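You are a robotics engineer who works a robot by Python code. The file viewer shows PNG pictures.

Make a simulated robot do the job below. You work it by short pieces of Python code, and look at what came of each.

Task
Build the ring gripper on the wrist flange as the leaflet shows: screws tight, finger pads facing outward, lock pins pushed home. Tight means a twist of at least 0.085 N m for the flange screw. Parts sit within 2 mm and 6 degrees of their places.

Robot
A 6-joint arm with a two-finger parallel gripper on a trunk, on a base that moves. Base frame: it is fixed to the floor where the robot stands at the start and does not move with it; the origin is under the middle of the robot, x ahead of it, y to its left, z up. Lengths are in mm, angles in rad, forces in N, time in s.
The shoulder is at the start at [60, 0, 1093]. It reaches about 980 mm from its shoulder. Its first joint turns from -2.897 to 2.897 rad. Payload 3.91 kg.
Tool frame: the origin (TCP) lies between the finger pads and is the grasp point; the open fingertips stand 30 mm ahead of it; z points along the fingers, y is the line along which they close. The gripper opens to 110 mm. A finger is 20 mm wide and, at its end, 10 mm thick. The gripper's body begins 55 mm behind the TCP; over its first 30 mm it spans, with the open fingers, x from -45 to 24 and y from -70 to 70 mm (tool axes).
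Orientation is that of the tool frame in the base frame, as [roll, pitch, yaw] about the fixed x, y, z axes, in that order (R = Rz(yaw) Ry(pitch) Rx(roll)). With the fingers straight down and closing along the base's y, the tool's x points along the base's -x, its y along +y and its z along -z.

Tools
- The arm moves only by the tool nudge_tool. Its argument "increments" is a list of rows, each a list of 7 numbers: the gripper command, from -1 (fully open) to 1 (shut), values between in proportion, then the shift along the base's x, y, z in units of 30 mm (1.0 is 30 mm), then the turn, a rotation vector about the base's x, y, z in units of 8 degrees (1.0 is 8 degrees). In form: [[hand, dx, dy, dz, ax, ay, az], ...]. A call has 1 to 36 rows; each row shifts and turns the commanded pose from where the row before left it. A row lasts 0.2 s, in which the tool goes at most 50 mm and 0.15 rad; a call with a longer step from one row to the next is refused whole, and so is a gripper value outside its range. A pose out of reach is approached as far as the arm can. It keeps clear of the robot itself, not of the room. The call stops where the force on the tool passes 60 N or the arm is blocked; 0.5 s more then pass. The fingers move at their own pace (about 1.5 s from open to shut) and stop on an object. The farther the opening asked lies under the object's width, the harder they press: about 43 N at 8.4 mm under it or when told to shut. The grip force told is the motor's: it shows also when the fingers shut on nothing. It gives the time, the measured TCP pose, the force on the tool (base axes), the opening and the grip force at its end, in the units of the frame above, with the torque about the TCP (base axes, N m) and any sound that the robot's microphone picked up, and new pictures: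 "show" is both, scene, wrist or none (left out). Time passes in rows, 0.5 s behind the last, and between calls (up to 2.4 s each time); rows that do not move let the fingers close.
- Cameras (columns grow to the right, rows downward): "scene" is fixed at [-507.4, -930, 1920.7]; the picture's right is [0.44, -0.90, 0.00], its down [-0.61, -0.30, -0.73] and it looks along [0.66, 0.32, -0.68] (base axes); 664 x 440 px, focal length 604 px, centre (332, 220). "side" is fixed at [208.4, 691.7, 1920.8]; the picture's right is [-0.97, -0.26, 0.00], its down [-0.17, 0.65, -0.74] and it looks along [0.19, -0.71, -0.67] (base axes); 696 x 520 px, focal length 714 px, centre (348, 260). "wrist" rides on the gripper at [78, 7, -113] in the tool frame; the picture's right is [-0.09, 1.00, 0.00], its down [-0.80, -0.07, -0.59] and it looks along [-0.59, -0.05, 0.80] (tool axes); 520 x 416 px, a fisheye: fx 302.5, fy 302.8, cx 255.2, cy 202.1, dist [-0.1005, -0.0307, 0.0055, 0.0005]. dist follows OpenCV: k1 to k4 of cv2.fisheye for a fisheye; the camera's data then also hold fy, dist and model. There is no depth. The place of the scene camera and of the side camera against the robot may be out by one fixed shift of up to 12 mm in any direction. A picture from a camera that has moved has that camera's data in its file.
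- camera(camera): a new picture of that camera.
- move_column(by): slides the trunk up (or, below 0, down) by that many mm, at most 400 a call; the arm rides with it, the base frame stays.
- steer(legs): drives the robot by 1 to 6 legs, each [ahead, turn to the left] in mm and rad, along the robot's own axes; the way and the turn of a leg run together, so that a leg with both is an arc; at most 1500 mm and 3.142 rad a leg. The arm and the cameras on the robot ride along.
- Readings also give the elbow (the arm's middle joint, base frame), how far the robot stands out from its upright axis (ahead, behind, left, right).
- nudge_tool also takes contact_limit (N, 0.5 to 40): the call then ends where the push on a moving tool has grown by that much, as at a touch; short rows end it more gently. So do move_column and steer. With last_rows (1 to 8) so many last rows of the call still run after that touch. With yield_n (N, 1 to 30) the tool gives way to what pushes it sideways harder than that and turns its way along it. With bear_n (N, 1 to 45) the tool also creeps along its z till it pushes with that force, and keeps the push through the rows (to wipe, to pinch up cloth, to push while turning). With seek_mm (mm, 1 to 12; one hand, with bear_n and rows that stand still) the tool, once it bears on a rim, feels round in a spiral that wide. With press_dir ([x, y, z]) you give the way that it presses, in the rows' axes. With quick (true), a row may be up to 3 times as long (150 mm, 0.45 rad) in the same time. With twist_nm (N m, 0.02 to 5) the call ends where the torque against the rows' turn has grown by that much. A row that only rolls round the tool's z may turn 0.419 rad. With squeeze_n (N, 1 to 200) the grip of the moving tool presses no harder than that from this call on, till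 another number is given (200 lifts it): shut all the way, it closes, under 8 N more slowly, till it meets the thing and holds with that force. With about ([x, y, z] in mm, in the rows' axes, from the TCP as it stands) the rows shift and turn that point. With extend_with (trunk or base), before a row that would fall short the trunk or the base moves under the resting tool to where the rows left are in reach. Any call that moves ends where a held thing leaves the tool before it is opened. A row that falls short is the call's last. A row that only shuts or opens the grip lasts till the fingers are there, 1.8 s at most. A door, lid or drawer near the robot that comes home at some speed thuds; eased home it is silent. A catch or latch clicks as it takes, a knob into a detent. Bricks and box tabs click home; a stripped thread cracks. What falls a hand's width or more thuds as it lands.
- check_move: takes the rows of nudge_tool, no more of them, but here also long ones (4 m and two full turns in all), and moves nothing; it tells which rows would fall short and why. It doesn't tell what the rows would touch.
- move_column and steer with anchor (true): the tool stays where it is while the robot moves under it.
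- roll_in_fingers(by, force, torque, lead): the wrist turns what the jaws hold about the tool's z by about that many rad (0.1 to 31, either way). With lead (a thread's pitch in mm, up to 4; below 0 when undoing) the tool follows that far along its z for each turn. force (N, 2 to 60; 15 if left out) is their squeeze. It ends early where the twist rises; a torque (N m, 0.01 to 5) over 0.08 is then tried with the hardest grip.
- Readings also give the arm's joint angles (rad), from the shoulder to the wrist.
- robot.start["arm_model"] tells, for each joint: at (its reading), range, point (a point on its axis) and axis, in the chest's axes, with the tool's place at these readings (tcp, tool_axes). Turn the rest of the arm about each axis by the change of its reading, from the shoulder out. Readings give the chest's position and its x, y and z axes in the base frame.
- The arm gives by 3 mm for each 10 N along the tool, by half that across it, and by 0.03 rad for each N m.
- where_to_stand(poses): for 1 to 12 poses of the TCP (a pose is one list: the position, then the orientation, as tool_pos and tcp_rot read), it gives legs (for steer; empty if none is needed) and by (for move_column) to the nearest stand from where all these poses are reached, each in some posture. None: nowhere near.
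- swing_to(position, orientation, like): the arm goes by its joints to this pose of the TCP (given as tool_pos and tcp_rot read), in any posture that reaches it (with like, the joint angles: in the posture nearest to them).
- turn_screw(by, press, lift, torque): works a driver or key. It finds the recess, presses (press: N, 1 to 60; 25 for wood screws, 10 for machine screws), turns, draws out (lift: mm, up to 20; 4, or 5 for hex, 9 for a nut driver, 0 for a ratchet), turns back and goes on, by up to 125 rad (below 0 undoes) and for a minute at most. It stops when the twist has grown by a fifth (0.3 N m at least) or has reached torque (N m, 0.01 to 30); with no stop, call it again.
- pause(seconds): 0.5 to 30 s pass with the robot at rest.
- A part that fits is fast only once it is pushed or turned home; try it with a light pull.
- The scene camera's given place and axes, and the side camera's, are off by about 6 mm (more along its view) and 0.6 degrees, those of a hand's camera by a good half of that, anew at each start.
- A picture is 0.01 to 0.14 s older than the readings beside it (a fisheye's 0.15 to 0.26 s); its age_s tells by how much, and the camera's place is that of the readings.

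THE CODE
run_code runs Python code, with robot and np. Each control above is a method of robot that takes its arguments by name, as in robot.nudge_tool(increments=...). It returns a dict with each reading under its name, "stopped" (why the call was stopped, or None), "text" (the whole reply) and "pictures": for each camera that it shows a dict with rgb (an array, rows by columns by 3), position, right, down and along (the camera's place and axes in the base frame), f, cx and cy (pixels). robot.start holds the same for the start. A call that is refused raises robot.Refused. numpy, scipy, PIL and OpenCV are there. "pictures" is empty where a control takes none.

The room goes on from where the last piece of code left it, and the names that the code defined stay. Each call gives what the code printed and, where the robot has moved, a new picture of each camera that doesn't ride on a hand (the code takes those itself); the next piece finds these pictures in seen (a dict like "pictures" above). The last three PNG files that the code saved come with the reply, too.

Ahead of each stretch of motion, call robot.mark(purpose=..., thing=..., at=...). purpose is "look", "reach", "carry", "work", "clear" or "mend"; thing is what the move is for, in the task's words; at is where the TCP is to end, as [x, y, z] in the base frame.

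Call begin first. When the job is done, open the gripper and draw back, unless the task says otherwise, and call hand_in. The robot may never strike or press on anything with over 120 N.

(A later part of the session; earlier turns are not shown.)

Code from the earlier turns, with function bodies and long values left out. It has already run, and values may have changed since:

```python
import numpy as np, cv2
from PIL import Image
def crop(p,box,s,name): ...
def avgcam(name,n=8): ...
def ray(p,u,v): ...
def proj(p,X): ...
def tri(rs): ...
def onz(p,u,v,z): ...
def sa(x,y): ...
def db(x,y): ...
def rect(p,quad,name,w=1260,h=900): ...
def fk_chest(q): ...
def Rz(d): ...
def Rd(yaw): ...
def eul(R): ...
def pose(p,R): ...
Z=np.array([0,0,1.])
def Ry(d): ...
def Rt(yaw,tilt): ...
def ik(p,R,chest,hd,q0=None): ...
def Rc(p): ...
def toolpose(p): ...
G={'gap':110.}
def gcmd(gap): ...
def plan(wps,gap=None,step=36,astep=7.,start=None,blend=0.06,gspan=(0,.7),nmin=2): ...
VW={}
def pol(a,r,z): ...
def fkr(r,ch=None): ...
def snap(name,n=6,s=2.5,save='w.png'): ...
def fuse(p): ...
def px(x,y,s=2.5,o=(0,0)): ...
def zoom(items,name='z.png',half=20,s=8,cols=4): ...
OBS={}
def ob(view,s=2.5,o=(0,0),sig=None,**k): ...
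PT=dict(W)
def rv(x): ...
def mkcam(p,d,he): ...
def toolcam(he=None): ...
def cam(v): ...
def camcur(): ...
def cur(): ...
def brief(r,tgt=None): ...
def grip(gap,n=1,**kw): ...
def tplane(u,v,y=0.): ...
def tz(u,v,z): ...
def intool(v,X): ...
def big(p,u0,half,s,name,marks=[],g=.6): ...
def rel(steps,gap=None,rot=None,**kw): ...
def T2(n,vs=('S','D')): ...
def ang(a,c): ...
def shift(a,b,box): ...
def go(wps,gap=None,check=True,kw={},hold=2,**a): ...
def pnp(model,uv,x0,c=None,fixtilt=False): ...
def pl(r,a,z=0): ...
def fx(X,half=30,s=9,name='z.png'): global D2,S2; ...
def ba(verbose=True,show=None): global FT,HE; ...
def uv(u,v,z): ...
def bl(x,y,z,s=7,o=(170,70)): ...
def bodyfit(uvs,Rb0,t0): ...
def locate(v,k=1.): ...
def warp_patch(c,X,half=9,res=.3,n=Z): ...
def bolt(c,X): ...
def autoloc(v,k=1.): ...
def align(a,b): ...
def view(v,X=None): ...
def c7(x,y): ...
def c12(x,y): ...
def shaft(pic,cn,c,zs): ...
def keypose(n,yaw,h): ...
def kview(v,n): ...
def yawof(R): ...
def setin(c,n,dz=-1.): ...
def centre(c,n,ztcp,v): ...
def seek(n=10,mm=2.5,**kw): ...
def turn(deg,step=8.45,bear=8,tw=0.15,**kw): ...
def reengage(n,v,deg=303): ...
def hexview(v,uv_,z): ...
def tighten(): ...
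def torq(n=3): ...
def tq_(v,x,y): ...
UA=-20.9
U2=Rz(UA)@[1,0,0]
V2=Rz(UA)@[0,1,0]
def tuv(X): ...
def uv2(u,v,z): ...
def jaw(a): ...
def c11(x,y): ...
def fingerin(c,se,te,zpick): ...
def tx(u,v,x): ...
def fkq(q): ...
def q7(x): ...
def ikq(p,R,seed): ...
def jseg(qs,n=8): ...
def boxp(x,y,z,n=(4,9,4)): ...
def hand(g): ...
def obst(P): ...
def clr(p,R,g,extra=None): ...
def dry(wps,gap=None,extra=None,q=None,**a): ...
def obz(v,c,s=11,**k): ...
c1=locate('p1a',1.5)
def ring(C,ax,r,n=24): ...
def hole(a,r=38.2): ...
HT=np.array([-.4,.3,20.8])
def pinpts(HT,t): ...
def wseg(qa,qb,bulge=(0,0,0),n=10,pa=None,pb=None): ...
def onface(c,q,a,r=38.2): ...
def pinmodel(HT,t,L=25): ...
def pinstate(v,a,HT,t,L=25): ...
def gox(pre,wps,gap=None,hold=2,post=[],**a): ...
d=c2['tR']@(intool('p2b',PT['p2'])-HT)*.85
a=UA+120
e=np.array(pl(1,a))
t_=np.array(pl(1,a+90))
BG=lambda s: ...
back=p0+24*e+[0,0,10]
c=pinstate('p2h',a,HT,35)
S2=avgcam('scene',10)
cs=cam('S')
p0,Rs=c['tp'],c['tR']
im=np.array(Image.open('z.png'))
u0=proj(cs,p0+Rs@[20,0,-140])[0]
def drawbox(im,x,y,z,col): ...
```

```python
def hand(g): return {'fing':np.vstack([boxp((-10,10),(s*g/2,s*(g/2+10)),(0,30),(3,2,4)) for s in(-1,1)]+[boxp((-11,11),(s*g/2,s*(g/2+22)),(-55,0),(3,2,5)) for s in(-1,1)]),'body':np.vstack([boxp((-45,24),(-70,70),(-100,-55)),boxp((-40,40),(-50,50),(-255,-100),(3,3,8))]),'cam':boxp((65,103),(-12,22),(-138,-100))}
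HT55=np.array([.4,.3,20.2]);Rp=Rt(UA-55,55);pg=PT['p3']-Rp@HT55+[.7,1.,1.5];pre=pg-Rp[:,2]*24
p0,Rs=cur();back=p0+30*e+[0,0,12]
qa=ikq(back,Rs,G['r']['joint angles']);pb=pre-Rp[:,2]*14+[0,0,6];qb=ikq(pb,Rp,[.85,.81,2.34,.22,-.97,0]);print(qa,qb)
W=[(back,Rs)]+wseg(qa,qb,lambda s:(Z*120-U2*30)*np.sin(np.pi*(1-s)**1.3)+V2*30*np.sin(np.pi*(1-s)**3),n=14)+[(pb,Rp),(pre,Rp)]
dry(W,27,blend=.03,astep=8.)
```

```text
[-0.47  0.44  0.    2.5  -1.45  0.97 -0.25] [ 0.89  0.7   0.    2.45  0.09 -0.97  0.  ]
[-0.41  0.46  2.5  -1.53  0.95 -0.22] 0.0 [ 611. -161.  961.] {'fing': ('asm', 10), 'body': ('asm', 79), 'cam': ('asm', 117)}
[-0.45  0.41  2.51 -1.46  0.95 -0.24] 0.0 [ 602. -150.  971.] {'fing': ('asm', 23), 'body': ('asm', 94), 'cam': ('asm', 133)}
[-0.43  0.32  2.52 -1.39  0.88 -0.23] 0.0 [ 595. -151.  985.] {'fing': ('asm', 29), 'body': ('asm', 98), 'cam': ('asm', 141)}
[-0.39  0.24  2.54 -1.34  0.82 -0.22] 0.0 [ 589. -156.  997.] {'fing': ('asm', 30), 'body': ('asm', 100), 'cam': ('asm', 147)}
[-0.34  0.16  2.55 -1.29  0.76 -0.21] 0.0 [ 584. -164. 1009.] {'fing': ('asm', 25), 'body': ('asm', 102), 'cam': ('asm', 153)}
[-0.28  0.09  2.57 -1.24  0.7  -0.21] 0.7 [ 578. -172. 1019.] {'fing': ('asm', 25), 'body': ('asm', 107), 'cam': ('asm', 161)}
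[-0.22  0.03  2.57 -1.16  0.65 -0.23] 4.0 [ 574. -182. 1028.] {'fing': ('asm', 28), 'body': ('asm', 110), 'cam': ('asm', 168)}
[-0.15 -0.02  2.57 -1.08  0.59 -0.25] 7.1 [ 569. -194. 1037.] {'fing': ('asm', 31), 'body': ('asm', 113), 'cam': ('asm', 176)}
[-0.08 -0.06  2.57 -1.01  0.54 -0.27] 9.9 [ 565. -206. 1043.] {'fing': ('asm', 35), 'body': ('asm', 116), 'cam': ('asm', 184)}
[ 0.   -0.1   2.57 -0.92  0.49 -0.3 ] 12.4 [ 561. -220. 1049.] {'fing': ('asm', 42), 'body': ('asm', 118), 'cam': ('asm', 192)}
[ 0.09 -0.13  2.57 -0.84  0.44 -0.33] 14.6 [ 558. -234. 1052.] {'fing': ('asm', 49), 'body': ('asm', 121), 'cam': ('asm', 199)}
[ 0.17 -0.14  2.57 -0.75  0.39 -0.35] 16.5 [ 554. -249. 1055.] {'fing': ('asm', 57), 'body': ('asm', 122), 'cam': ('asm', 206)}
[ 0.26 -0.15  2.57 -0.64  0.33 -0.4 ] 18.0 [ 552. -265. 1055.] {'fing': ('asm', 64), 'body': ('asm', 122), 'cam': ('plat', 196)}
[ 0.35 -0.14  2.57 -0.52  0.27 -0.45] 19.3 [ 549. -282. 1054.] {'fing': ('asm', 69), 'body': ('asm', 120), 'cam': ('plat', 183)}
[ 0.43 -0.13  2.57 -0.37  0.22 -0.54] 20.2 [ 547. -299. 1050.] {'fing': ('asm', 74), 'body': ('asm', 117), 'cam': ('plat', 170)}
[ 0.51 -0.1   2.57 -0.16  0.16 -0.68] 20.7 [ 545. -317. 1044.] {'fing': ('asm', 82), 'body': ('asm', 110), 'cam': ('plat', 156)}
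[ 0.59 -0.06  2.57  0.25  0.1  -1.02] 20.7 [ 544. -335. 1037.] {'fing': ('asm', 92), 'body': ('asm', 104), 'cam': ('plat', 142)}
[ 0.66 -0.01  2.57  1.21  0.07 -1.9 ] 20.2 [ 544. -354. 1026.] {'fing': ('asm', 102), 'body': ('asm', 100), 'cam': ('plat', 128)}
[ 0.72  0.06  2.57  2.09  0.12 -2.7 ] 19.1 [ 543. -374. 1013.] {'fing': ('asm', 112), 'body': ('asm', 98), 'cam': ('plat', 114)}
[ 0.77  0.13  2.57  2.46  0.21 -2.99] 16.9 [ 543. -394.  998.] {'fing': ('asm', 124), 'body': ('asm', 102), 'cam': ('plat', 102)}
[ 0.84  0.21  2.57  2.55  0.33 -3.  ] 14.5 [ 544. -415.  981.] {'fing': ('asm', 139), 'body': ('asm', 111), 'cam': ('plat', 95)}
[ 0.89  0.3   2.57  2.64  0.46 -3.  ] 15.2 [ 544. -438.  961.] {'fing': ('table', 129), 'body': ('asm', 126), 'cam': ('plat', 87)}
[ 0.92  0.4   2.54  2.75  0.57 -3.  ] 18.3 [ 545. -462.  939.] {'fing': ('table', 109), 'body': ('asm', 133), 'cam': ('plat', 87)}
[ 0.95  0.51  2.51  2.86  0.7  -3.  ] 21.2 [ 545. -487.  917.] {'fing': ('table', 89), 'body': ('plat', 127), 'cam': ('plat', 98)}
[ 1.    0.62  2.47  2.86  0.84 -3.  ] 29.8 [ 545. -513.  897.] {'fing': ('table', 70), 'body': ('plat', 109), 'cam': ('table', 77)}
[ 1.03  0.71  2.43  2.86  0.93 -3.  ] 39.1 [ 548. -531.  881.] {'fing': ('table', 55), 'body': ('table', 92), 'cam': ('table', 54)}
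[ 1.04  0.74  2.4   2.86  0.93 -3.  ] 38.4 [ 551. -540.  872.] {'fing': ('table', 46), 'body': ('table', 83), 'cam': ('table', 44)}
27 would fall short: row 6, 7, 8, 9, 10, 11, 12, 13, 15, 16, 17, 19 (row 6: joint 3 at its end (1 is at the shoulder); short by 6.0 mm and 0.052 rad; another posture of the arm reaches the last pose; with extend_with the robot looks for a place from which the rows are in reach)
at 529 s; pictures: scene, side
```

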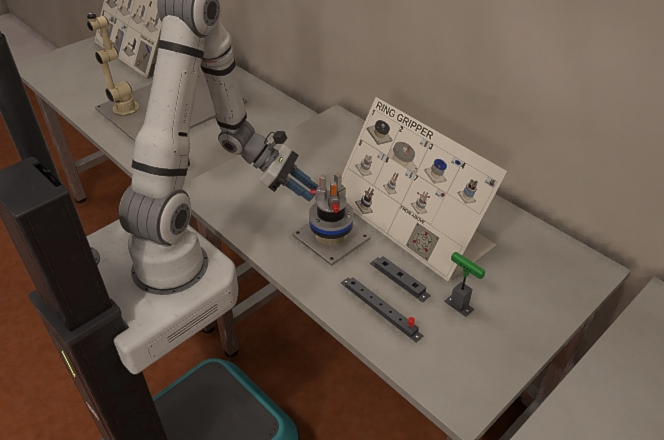

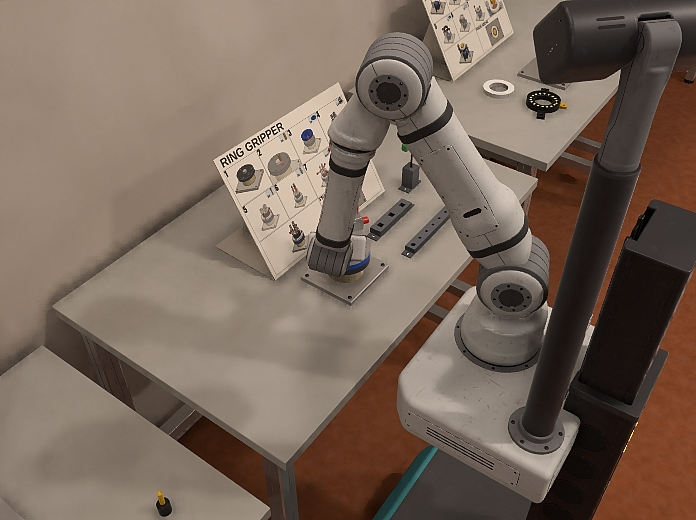

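```python
W=[(back,Rs)]+wseg(qa,qb,lambda s:Z*135*np.sin(np.pi*(1-s)**1.45)+U2*22*np.sin(np.pi*s**1.3)**2+V2*28*np.sin(np.pi*(1-s)**3),n=16)+[(pb,Rp),(pre,Rp)]
dry(W,27,blend=.03,astep=8.)
```

```text
[-0.41  0.46  2.5  -1.53  0.95 -0.23] 0.0 [ 612. -161.  961.] {'fing': ('asm', 10), 'body': ('asm', 79), 'cam': ('asm', 117)}
[-0.45  0.41  2.5  -1.46  0.95 -0.24] 0.0 [ 604. -150.  972.] {'fing': ('asm', 23), 'body': ('asm', 94), 'cam': ('asm', 134)}
[-0.43  0.32  2.51 -1.4   0.89 -0.23] 0.0 [ 600. -151.  988.] {'fing': ('asm', 29), 'body': ('asm', 98), 'cam': ('asm', 142)}
[-0.38  0.24  2.52 -1.35  0.83 -0.23] 0.0 [ 599. -156. 1003.] {'fing': ('asm', 26), 'body': ('asm', 101), 'cam': ('asm', 149)}
[-0.34  0.17  2.52 -1.3   0.77 -0.22] 0.0 [ 597. -163. 1017.] {'fing': ('asm', 21), 'body': ('asm', 105), 'cam': ('asm', 156)}
[-0.28  0.09  2.53 -1.26  0.71 -0.21] 0.0 [ 596. -171. 1030.] {'fing': ('asm', 25), 'body': ('asm', 110), 'cam': ('asm', 164)}
[-0.22  0.03  2.53 -1.21  0.65 -0.2 ] 0.0 [ 595. -181. 1042.] {'fing': ('asm', 29), 'body': ('asm', 114), 'cam': ('asm', 172)}
[-0.15 -0.02  2.54 -1.16  0.59 -0.19] 0.0 [ 594. -192. 1052.] {'fing': ('asm', 34), 'body': ('asm', 118), 'cam': ('asm', 178)}
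[-0.08 -0.06  2.54 -1.11  0.53 -0.18] 0.0 [ 594. -205. 1060.] {'fing': ('asm', 38), 'body': ('asm', 120), 'cam': ('asm', 184)}
[-0.   -0.09  2.54 -1.06  0.46 -0.17] 0.0 [ 593. -219. 1066.] {'fing': ('asm', 40), 'body': ('asm', 122), 'cam': ('asm', 188)}
[ 0.08 -0.11  2.54 -1.01  0.39 -0.16] 0.0 [ 593. -234. 1071.] {'fing': ('asm', 41), 'body': ('asm', 121), 'cam': ('asm', 190)}
[ 0.16 -0.12  2.54 -0.95  0.32 -0.15] 0.0 [ 593. -250. 1072.] {'fing': ('asm', 42), 'body': ('asm', 118), 'cam': ('asm', 191)}
[ 0.24 -0.12  2.54 -0.89  0.25 -0.14] 0.0 [ 594. -268. 1071.] {'fing': ('asm', 43), 'body': ('asm', 113), 'cam': ('asm', 190)}
[ 0.32 -0.1   2.54 -0.84  0.17 -0.12] 0.0 [ 594. -286. 1067.] {'fing': ('asm', 45), 'body': ('asm', 106), 'cam': ('asm', 188)}
[ 0.4  -0.07  2.54 -0.79  0.09 -0.1 ] 0.0 [ 594. -304. 1061.] {'fing': ('asm', 50), 'body': ('asm', 98), 'cam': ('asm', 185)}
[ 0.48 -0.03  2.54 -0.96  0.01  0.14] 0.0 [ 593. -323. 1051.] {'fing': ('asm', 58), 'body': ('asm', 91), 'cam': ('plat', 179)}
[ 0.55  0.02  2.55 -0.58 -0.08 -0.16] 0.0 [ 592. -343. 1039.] {'fing': ('asm', 69), 'body': ('asm', 85), 'cam': ('plat', 164)}
[ 0.61  0.08  2.55 -0.54 -0.16 -0.12] 0.0 [ 590. -362. 1025.] {'fing': ('asm', 80), 'body': ('asm', 80), 'cam': ('plat', 149)}
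[ 0.67  0.14  2.55 -0.48 -0.25 -0.09] 0.0 [ 587. -382. 1008.] {'fing': ('asm', 96), 'body': ('asm', 79), 'cam': ('plat', 136)}
[ 0.72  0.22  2.55 -0.4  -0.35 -0.08] 0.0 [ 583. -402.  990.] {'fing': ('asm', 112), 'body': ('asm', 86), 'cam': ('plat', 123)}
[ 0.77  0.29  2.55 -0.33 -0.44 -0.07] 0.0 [ 577. -423.  971.] {'fing': ('asm', 129), 'body': ('asm', 100), 'cam': ('plat', 110)}
[ 0.81  0.38  2.54 -0.25 -0.55 -0.06] 0.0 [ 570. -444.  951.] {'fing': ('table', 120), 'body': ('asm', 115), 'cam': ('plat', 102)}
[ 0.85  0.47  2.53 -0.16 -0.65 -0.04] 0.0 [ 562. -466.  931.] {'fing': ('table', 101), 'body': ('asm', 124), 'cam': ('plat', 100)}
[ 0.87  0.56  2.51 -0.07 -0.77 -0.03] 0.0 [ 555. -490.  912.] {'fing': ('table', 83), 'body': ('plat', 127), 'cam': ('table', 100)}
[ 0.88  0.65  2.48  0.03 -0.89 -0.01] 0.0 [ 549. -513.  895.] {'fing': ('table', 68), 'body': ('plat', 108), 'cam': ('table', 74)}
[ 0.88  0.72  2.44  0.1  -0.98  0.  ] 0.0 [ 549. -531.  880.] {'fing': ('table', 55), 'body': ('table', 92), 'cam': ('table', 53)}
[ 0.89  0.75  2.41  0.09 -0.98  0.  ] 0.0 [ 551. -540.  872.] {'fing': ('table', 46), 'body': ('table', 83), 'cam': ('table', 44)}
27 every row is in reach
at 529 s; pictures: scene, side
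```

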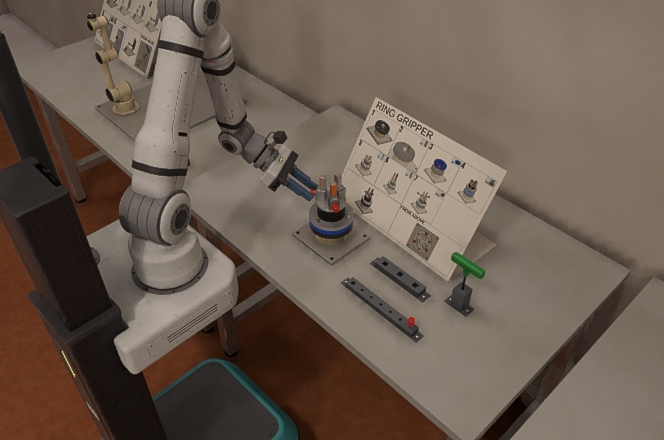

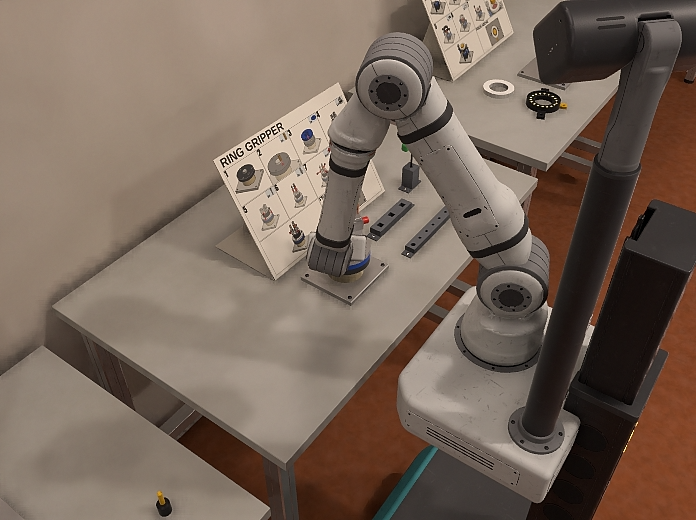

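```python
W=[(back,Rs)]+wseg(qa,qb,lambda s:Z*135*np.sin(np.pi*(1-s)**1.45)+U2*36*np.sin(np.pi*s**1.25)**2+V2*30*np.sin(np.pi*(1-s)**3),n=16)+[(pb,Rp),(pre,Rp)]
print([min(v[1] for v in clr(w[0],w[1],27).values()) for w in W])
robot.mark(purpose='reach',thing='lock pin',at=pg.tolist())
r=gox([5*e,9*e+[0,0,2]],W,blend=.03,astep=8.)
p=snap('p3a');c=cam('p3a');crop(p,(215,105,305,195),11,'a.png')
zoom([(p,*proj(c,PT[n])[0],n) for n in('os3','op1','op2','op3','p3','r3','kh','kh2')],half=14,s=11)
```

```text
[28, 29, 26, 34, 38, 39, 40, 43, 55, 69, 73, 83, 104, 104, 88, 71, 58, 44]
t 534.8 pos [ 320.89 -698.47  871.89] (cam [-0.27  0.64 -0.76] fk [0.06 0.49 1.05] ) F [-0.5, 0.7, 0.1] T [-0.02, 0.04, -0.02] gap 27.5 0.1 stop None
   err [-1.22  2.35 -0.07] [ 0.23  0.07 -0.18] q [0.892, 0.745, 0.0, 2.419, 0.093, -0.979, 0.003] chest [115.0, -205.4, 1093.2]
    {'mean force': [0.2, -0.26, -0.07]}
at 535 s; pictures: scene, side, w.png, a.png, z.png
```

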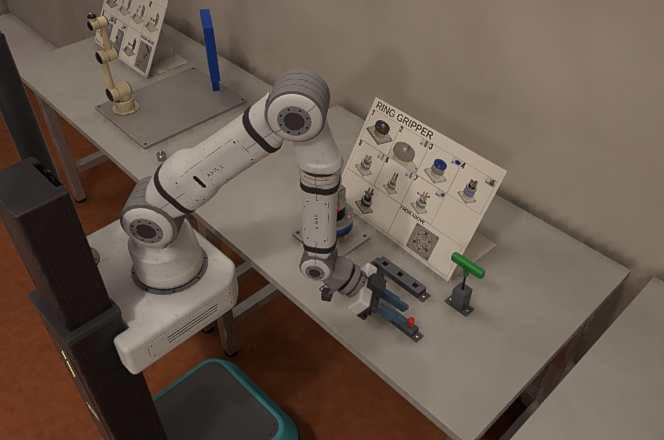

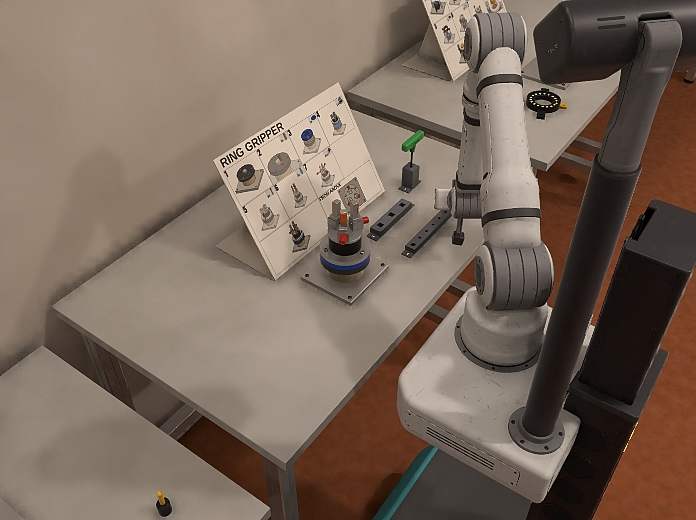

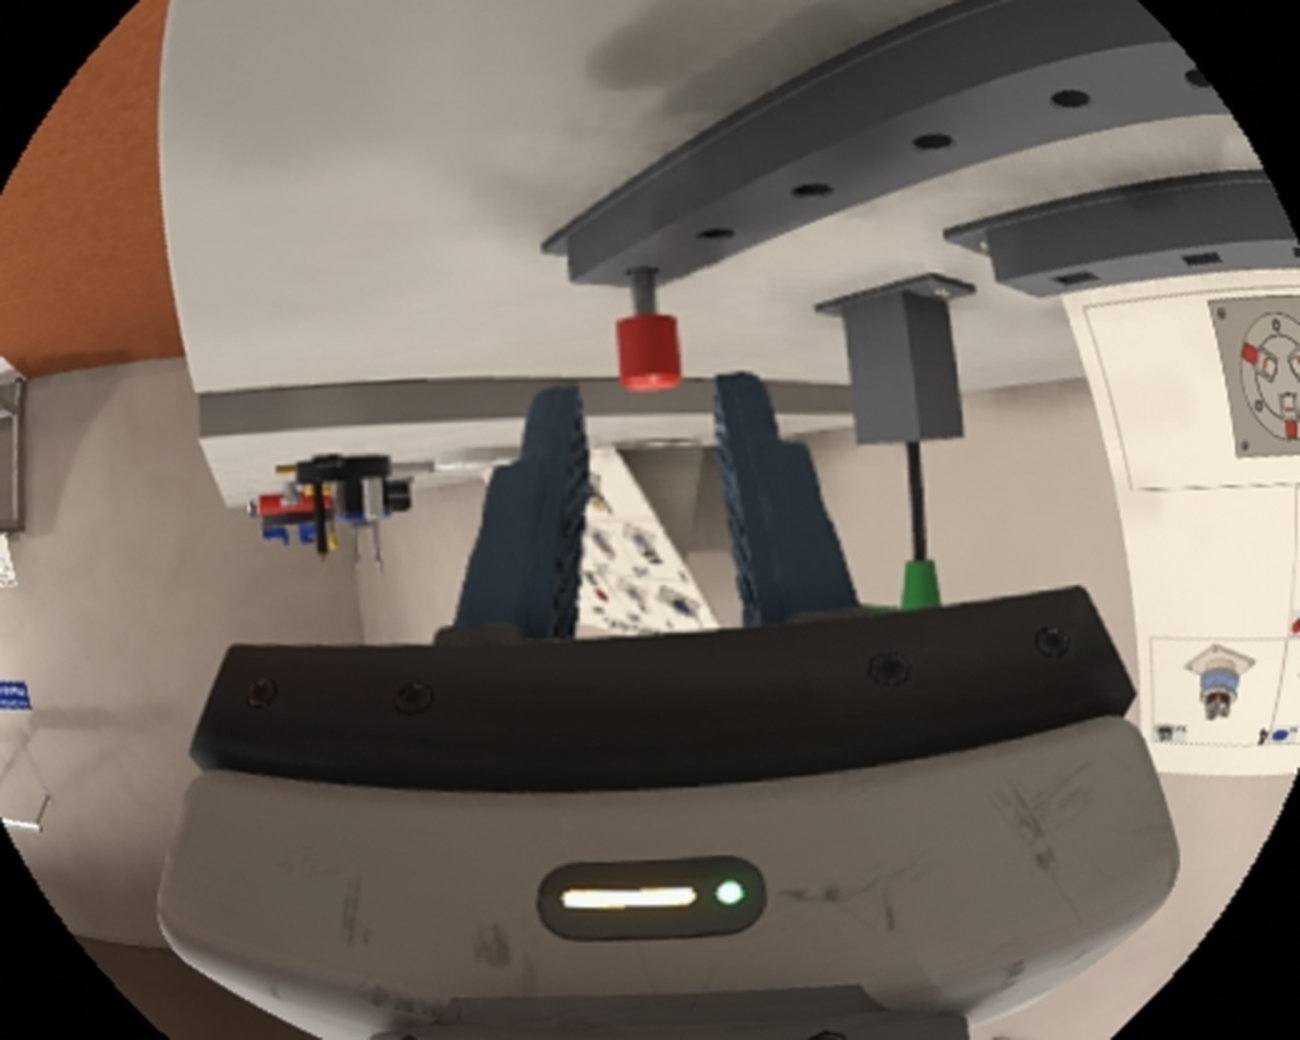

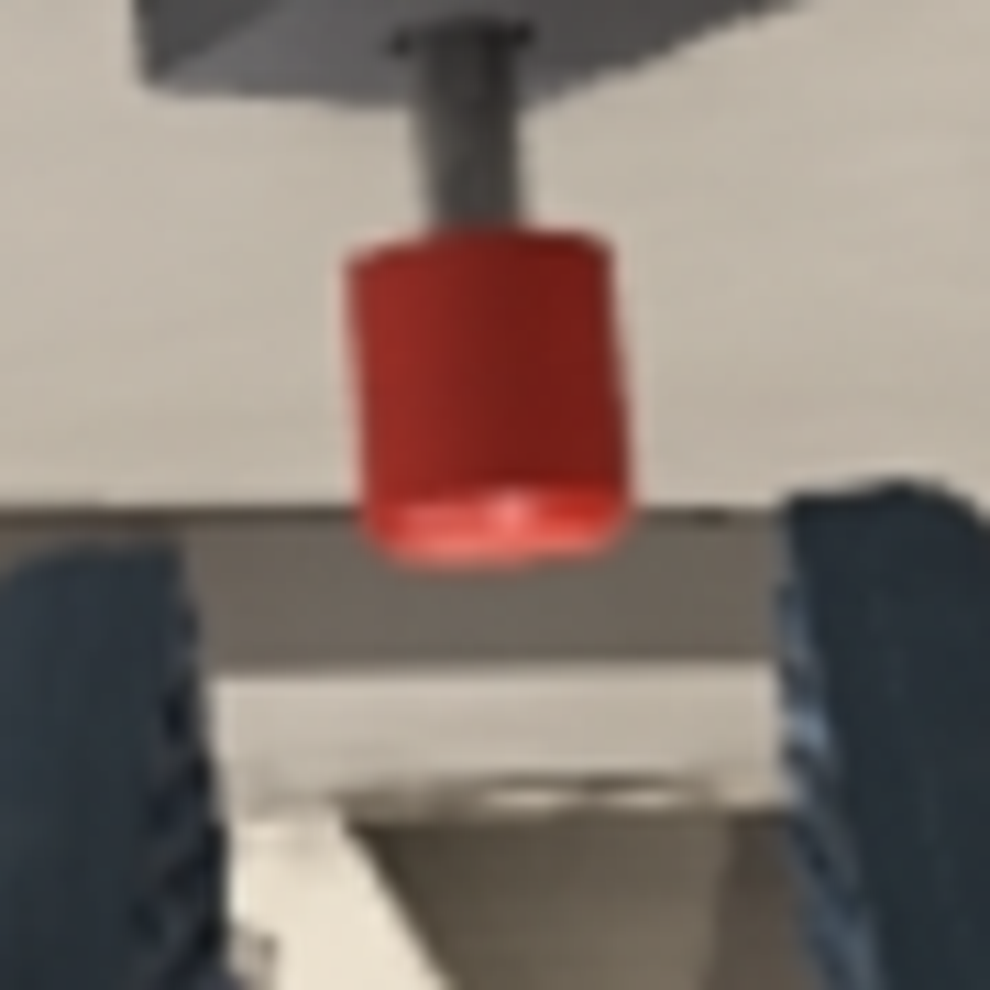

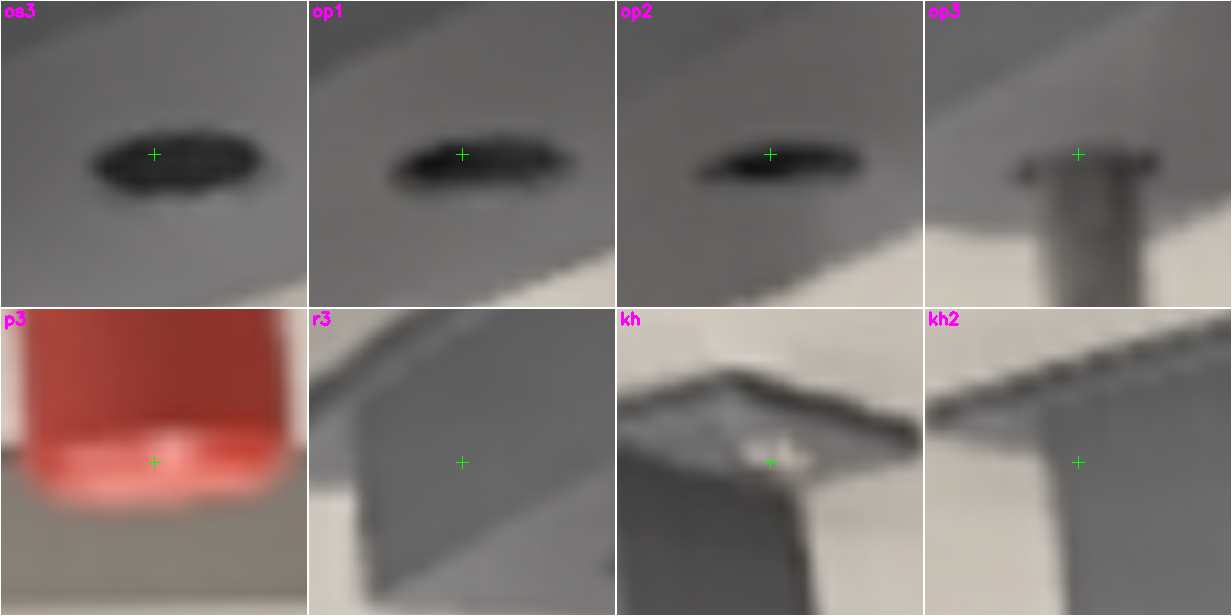

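```python
def darkc(p,u,h=(11,7)):
    x,y=int(round(u[0])),int(round(u[1]))
    for _ in range(3):
        g=p['rgb'][y-h[1]:y+h[1]+1,x-h[0]:x+h[0]+1].mean(2);w=np.maximum(np.median(g)*.75-g,0);Y,X=np.mgrid[y-h[1]:y+h[1]+1,x-h[0]:x+h[0]+1];cx,cy=(X*w).sum()/w.sum(),(Y*w).sum()/w.sum();x,y=int(round(cx)),int(round(cy))
    return cx,cy,.4
obz('p3a',c,os3=(23,9),op1=(20,10),op2=(11,10),op3=(10,14),p3=(5,19),kh=(7,-2))
for n in('os1','os2'): OBS[('p3a',n)]=darkc(p,proj(c,PT[n])[0]+[3,0])
c1=locate('p3a',1.5);print(c1['tp'],intool('p3a',PT['p3']),np.degrees(np.arcsin(c1['tR'].T@-Z)))
d=c1['tR']@(intool('p3a',PT['p3'])-HT55);p0,Rs=cur();print(d,pg-pre)
d=d+.6*np.array([-1.22,2.35,0])
r=rel([d*.3,d*.45,d*.25,[0,0,0],[0,0,0]])
p=snap('p3b');c=cam('p3b');crop(p,(215,105,305,195),11,'a.png')
zoom([(p,*proj(c,PT[n])[0],n) for n in('os1','os2','os3','op1','op2','op3','p3','kh')],half=14,s=11)
```

```text
code145:4: RuntimeWarning: invalid value encountered in scalar divide
  g=p['rgb'][y-h[1]:y+h[1]+1,x-h[0]:x+h[0]+1].mean(2);w=np.maximum(np.median(g)*.75-g,0);Y,X=np.mgrid[y-h[1]:y+h[1]+1,x-h[0]:x+h[0]+1];cx,cy=(X*w).sum()/w.sum(),(Y*w).sum()/w.sum();x,y=int(round(cx)),int(round(cy))
Traceback (most recent call last):
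  File "code145", line 7, in <module>
    for n in('os1','os2'): OBS[('p3a',n)]=darkc(p,proj(c,PT[n])[0]+[3,0])
                                          ~~~~~^^^^^^^^^^^^^^^^^^^^^^^^^^
  File "code145", line 4, in darkc
    g=p['rgb'][y-h[1]:y+h[1]+1,x-h[0]:x+h[0]+1].mean(2);w=np.maximum(np.median(g)*.75-g,0);Y,X=np.mgrid[y-h[1]:y+h[1]+1,x-h[0]:x+h[0]+1];cx,cy=(X*w).sum()/w.sum(),(Y*w).sum()/w.sum();x,y=int(round(cx)),int(round(cy))
                                                                                                                                                                                               ~~~~~^^^^
ValueError: cannot convert float NaN to integer
at 535 s; pictures: none, as the robot has not moved
```

```python
OBS[('p3a','os2')]=darkc(p,proj(c,PT['os2'])[0]+[3,0])
c1=locate('p3a',1.5);print(c1['tp'],intool('p3a',PT['p3']),np.degrees(np.arcsin(c1['tR'].T@-Z)))
d=c1['tR']@(intool('p3a',PT['p3'])-HT55);p0,Rs=cur();print(d,pg-pre);assert np.linalg.norm(d-(pg-pre))<4
d=d+.5*np.array([-1.22,2.35,0])
r=rel([d*.3,d*.45,d*.25,[0,0,0],[0,0,0]])
p=snap('p3b',save=None);c=cam('p3b');crop(p,(215,105,305,195),11,'a.png')
zoom([(p,*proj(c,PT[n])[0],n) for n in('os2','os3','op1','op2','op3','p3','kh')],half=14,s=11)
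```

```text
locate p3a [-0.24 -1.27 -1.07 -0.02 -0.16  0.02] {'os3': 0.1, 'op1': 0.3, 'op2': 0.0, 'op3': 0.3, 'p3': 0.4, 'kh': 0.5, 'os2': 0.1}
[ 320.65 -699.74  870.82] [-0.71  0.57 46.21] [54.82 -0.14 35.18]
[  5.58 -21.18 -14.07] [  4.79 -19.07 -13.77]
t 535.9 pos [ 326.63 -720.91  857.93] (cam [ 0.38 -0.08 -1.17] fk [ 0.65 -0.12  1.11] ) F [0.4, -1.0, -0.5] T [-0.03, -0.04, 0.04] gap 27.5 0.0 stop None
    {'mean force': [0.04, -0.11, -0.03]}
at 536 s; pictures: scene, side, a.png, z.png
```

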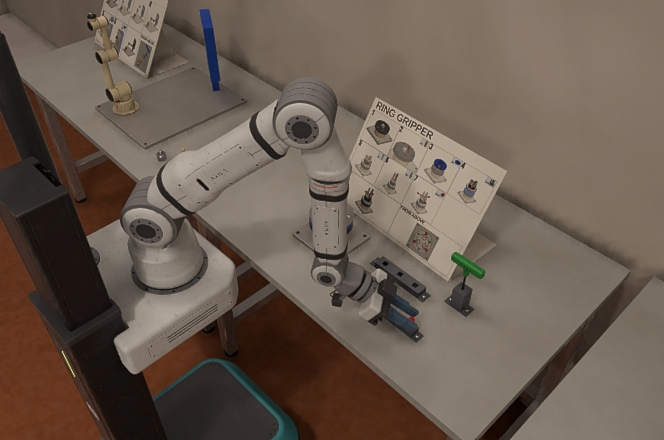

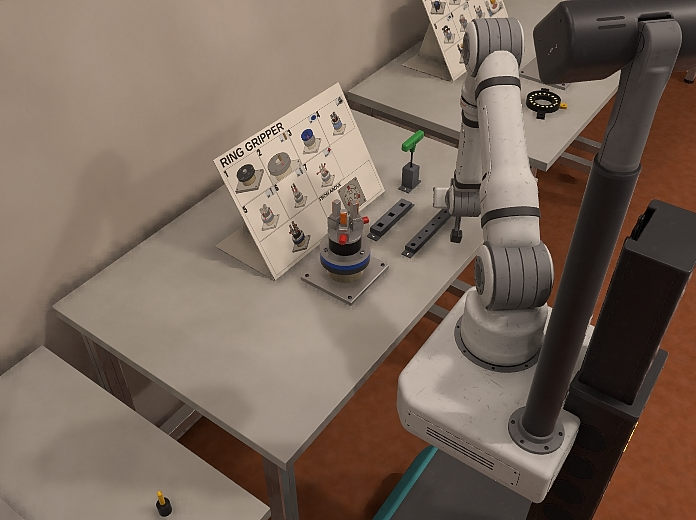

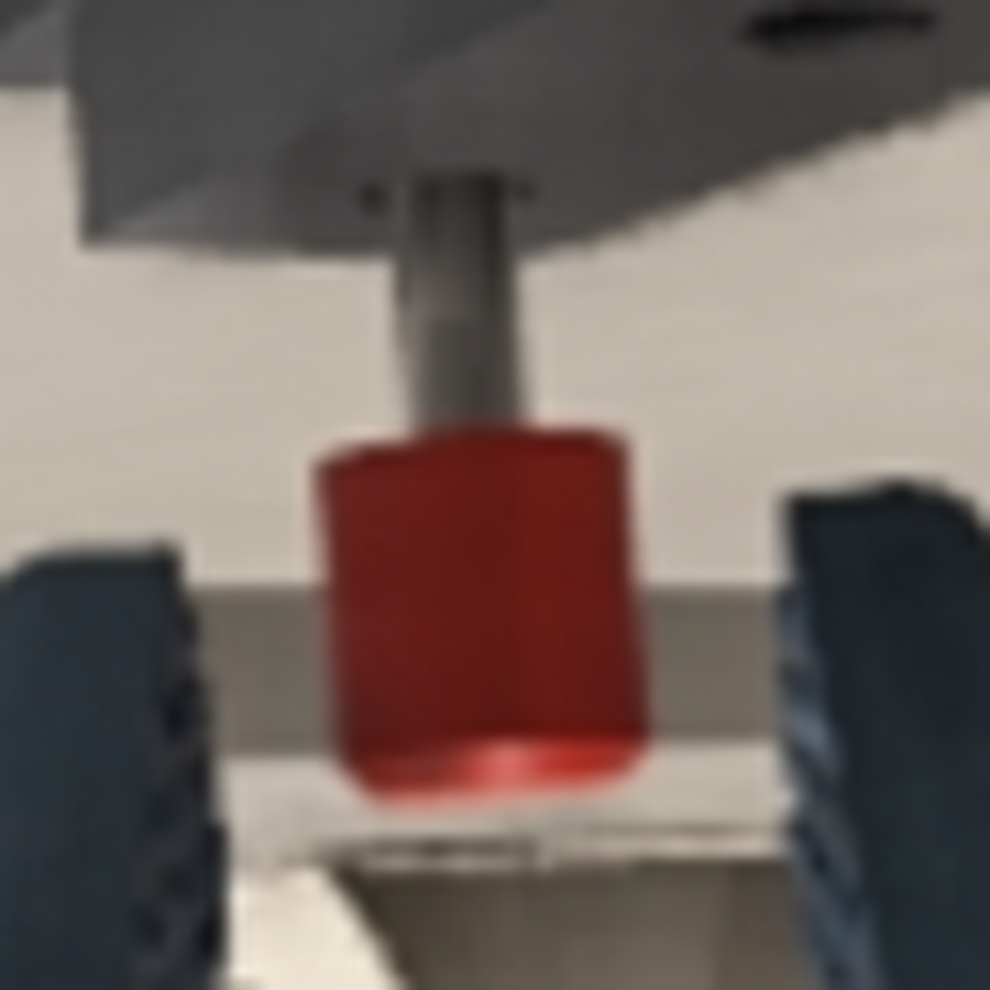

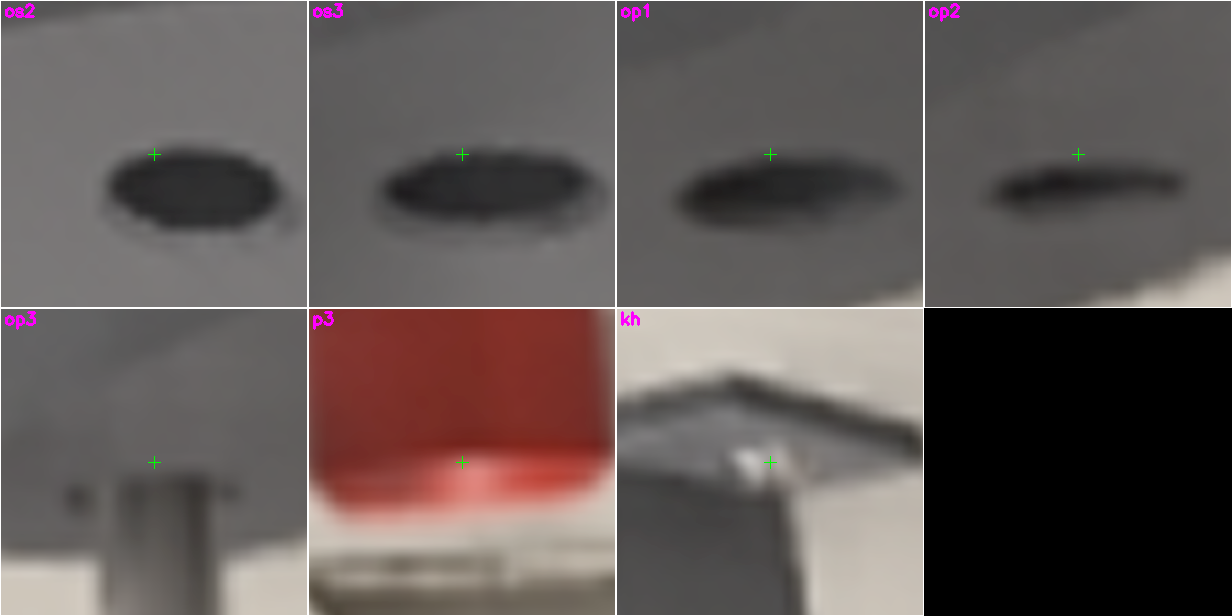

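```python
obz('p3b',c,os2=(41,38),os3=(27,36),op1=(18,38),op2=(10,35),op3=(0,34),p3=(-2,50),kh=(-3,5))
c2=locate('p3b',1.5);H3=intool('p3b',PT['p3']);print(c2['tp'],H3,np.degrees(np.arcsin(c2['tR'].T@-Z)),c2['tp']+c2['tR']@[10,0,30])
assert np.linalg.norm(H3-HT55)<2.2
r=grip(0);p=snap('p3c',save=None);crop(p,(215,105,305,195),11,'a.png');H3[1]=.1
a=UA;e=np.array(pl(1,a));t_=np.array(pl(1,a+90));Ri=Rt(a,-35);ph=hole(a,38.2+41+6)+[0,0,.7]-Ri@H3
p0,Rs=cur();up=p0+[0,0,36];qa=ikq(up,Rs,G['r']['joint angles']);pb=ph+pl(5,a,14)-V2*10;qb=ikq(pb,Ri,[.15,.82,1.44,-.07,1.48,-.1]);print(qa,qb)
W=[(up,Rs)]+wseg(qa,qb,lambda s:Z*50*np.sin(np.pi*s)+U2*10*np.sin(np.pi*s**2),n=14)+[(pb,Ri),(ph,Ri)]
dry(W,15,extra=pinpts(H3,55)[:2].tolist()+[(H3+41*np.array([.819,0,.574])).tolist()]*1 and np.array([H3+s*np.array([.819,0,.574]) for s in(16,30,41)]),blend=.03,astep=8.)
```

```text
locate p3b [ 0.18 -1.23 -2.02  0.01 -0.33  0.14] {'os2': 0.2, 'os3': 0.2, 'op1': 0.3, 'op2': 0.5, 'op3': 0.1, 'p3': 0.9, 'kh': 0.7}
[ 326.81 -722.13  855.92] [ 0.48 -0.04 18.64] [54.81 -0.26 35.19] [ 331.5  -740.29  830.46]
t 536.7 pos [ 326.94 -720.97  856.87] (cam [ 0.92  0.27 -1.71] fk [ 0.22 -0.14  1.08] ) F [0.0, -0.1, -0.5] T [0.01, -0.01, 0.0] gap 13.4 43.2 stop None
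    {'mean force': [-0.18, -0.06, 0.0]}
[ 0.9   0.69  0.    2.37  0.09 -0.88 -0.01] [ 0.17  0.83  0.    1.4  -0.08  1.52 -0.11]
[ 0.9   0.76  2.35  0.09 -0.93 -0.  ] 0.0 [ 563. -556.  871.] {'fing': ('table', 45), 'body': ('table', 82), 'cam': ('table', 43), 'pin': ('table', 18)}
[ 0.88  0.68  2.37  0.1  -0.85 -0.01] 0.0 [ 567. -550.  894.] {'fing': ('table', 68), 'body': ('key', 106), 'cam': ('table', 69), 'pin': ('table', 41)}
[ 0.84  0.58  2.38  0.08 -0.66 -0.02] 0.0 [ 581. -527.  915.] {'fing': ('key', 86), 'body': ('key', 114), 'cam': ('table', 104), 'pin': ('table', 61)}
[ 0.79  0.49  2.37  0.06 -0.46 -0.03] 0.0 [ 597. -501.  933.] {'fing': ('key', 84), 'body': ('key', 126), 'cam': ('table', 136), 'pin': ('table', 78)}
[ 0.74  0.42  2.34  0.05 -0.26 -0.04] 0.0 [ 613. -475.  949.] {'fing': ('key', 91), 'body': ('asm', 118), 'cam': ('asm', 145), 'pin': ('table', 94)}
[ 0.68  0.38  2.29  0.04 -0.07 -0.05] 0.0 [ 631. -449.  963.] {'fing': ('key', 99), 'body': ('asm', 99), 'cam': ('asm', 131), 'pin': ('table', 109)}
[ 0.62  0.36  2.22  0.02  0.13 -0.05] 0.0 [ 647. -424.  974.] {'fing': ('key', 115), 'body': ('asm', 80), 'cam': ('asm', 116), 'pin': ('table', 121)}
[ 0.56  0.37  2.15  0.01  0.31 -0.06] 0.0 [ 663. -400.  982.] {'fing': ('asm', 101), 'body': ('asm', 63), 'cam': ('asm', 105), 'pin': ('asm', 108)}
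[ 0.5   0.39  2.06 -0.01  0.48 -0.07] 0.0 [ 678. -377.  986.] {'fing': ('asm', 83), 'body': ('asm', 54), 'cam': ('asm', 98), 'pin': ('asm', 89)}
[ 0.45  0.43  1.98 -0.02  0.65 -0.07] 0.0 [ 693. -355.  988.] {'fing': ('asm', 68), 'body': ('asm', 51), 'cam': ('asm', 96), 'pin': ('asm', 74)}
[ 0.39  0.48  1.88 -0.03  0.81 -0.08] 0.0 [ 706. -334.  988.] {'fing': ('asm', 57), 'body': ('asm', 52), 'cam': ('asm', 97), 'pin': ('asm', 57)}
[ 0.34  0.54  1.78 -0.04  0.96 -0.09] 0.0 [ 717. -313.  987.] {'fing': ('asm', 45), 'body': ('asm', 57), 'cam': ('asm', 99), 'pin': ('asm', 41)}
[ 0.29  0.61  1.69 -0.05  1.11 -0.09] 0.0 [ 728. -293.  984.] {'fing': ('asm', 36), 'body': ('asm', 63), 'cam': ('asm', 102), 'pin': ('asm', 26)}
[ 0.24  0.69  1.58 -0.06  1.26 -0.1 ] 0.0 [ 738. -273.  980.] {'fing': ('asm', 32), 'body': ('leaf', 49), 'cam': ('asm', 106), 'pin': ('asm', 15)}
[ 0.2   0.77  1.48 -0.07  1.41 -0.11] 0.0 [ 746. -253.  975.] {'fing': ('asm', 32), 'body': ('leaf', 35), 'cam': ('asm', 112), 'pin': ('asm', 9)}
[ 0.16  0.83  1.42 -0.08  1.5  -0.11] 0.0 [ 749. -238.  966.] {'fing': ('asm', 32), 'body': ('leaf', 22), 'cam': ('asm', 111), 'pin': ('asm', 6)}
[ 0.15  0.83  1.44 -0.07  1.48 -0.1 ] 0.0 [ 747. -230.  958.] {'fing': ('asm', 31), 'body': ('leaf', 19), 'cam': ('asm', 104), 'pin': ('asm', 4)}
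17 every row is in reach
at 537 s; pictures: scene, side, a.png
```

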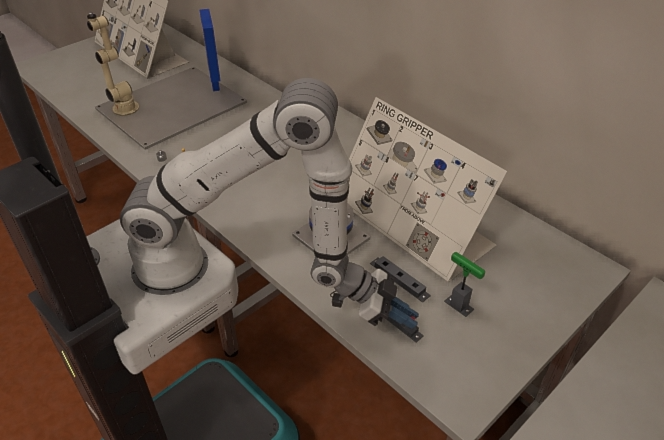

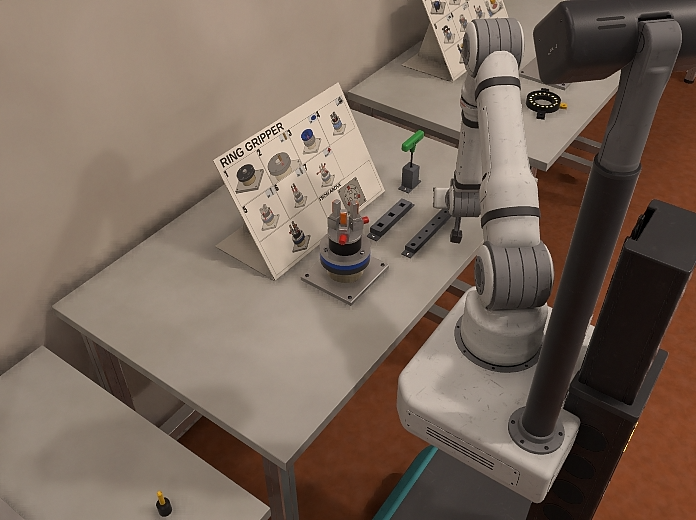

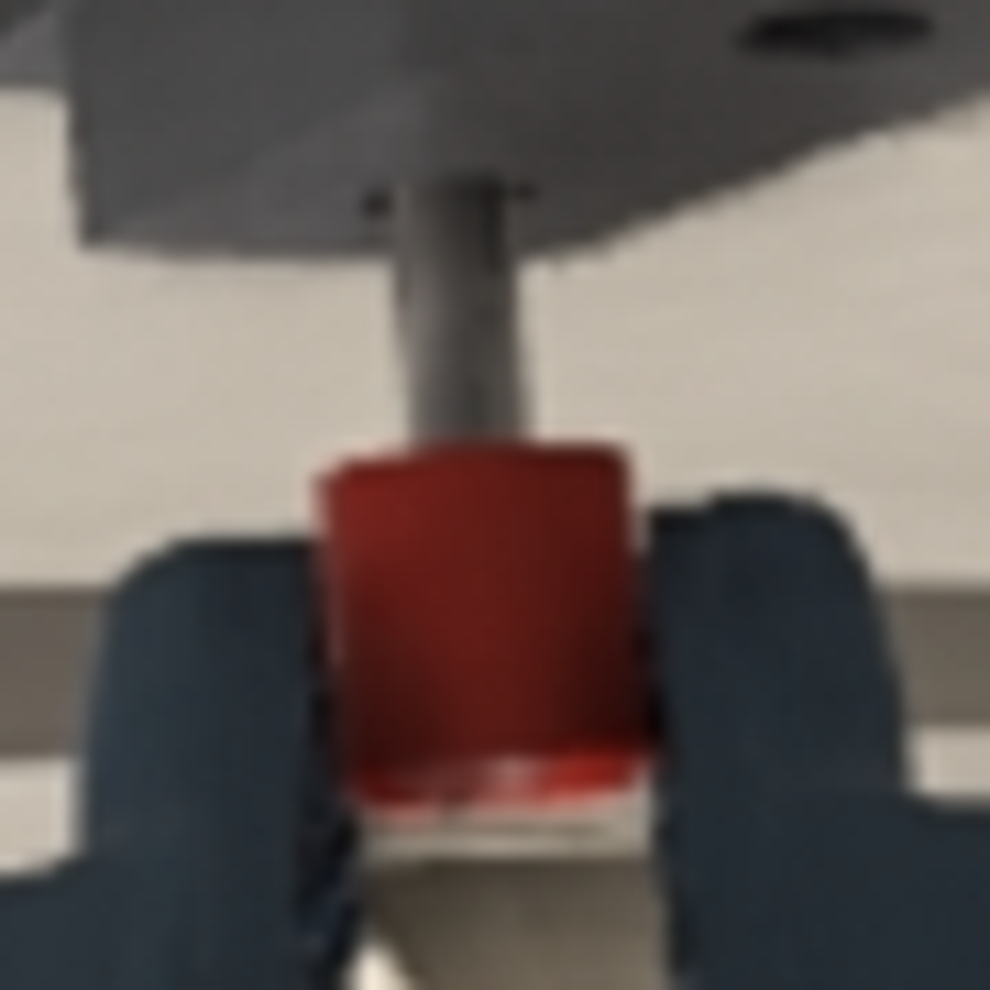

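```python
d55=np.array([.8192,0,.5736]);H3=H3-.5*d55;ph=hole(a,38.2+41+6.5)+[0,0,.7]-Ri@H3
pb=ph+pl(6,a,14)-V2*12;qb=ikq(pb,Ri,qb)
W=[(up,Rs)]+wseg(qa,qb,lambda s:Z*50*np.sin(np.pi*s)+U2*17*np.sin(np.pi*s**2.5),n=14)+[(pb,Ri),(ph+pl(2,a,1),Ri)]
PP=np.array([H3+s*d55 for s in(16,30,41)]);print([min(clr(w[0],w[1],15,PP).values(),key=lambda x:x[1]) for w in W])
robot.mark(purpose='carry',thing='lock pin',at=(hole(a,54.2)-Ri@H3).tolist())
r=gox([[0,0,5],[0,0,9],[0,0,11]],W,post=[-2.5*e-Z,-1.5*e],blend=.03,astep=7.5)
c=pinstate('p3d',a,H3,55);crop(VW['p3d'],(0,0,520,416),2.5,'w.png');print('hole px',(proj(c,hole(a))[0]+.5-[215,85])*11,'tip px',(proj(toolcam(),H3+41*d55)[0]+.5-[215,85])*11)
```

```text
[('table', 41), ('table', 56), ('table', 72), ('key', 87), ('key', 93), ('asm', 95), ('asm', 78), ('asm', 64), ('asm', 55), ('asm', 53), ('asm', 57), ('asm', 42), ('asm', 28), ('asm', 18), ('asm', 12), ('asm', 6)]
t 541.7 pos [ 613.88 -479.3   958.44] (cam [-0.51 -0.01 -0.2 ] fk [ 0.38  0.21 -0.06] ) F [-0.2, 0.3, -0.4] T [0.0, -0.04, -0.01] gap 13.4 42.8 stop None
   err [-0.17  1.12  0.24] [-0.04  0.1   0.04] q [0.15, 0.826, 0.0, 1.447, -0.073, 1.477, -0.096] chest [115.1, -205.6, 1093.1]
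    {'mean force': [0.14, 0.3, -0.28]}
locate p3d [ 0.6   0.4  -0.17  0.04 -0.06 -0.02] {'b3': 0.2, 'b4': 0.1}
tip-hole out 4.36 side 1.56 up 0.81 pitch 0.04 yaw -0.02
hole px [397.39 114.85] tip px [434.86 187.61]
at 542 s; pictures: scene, side, a.png, w.png
```

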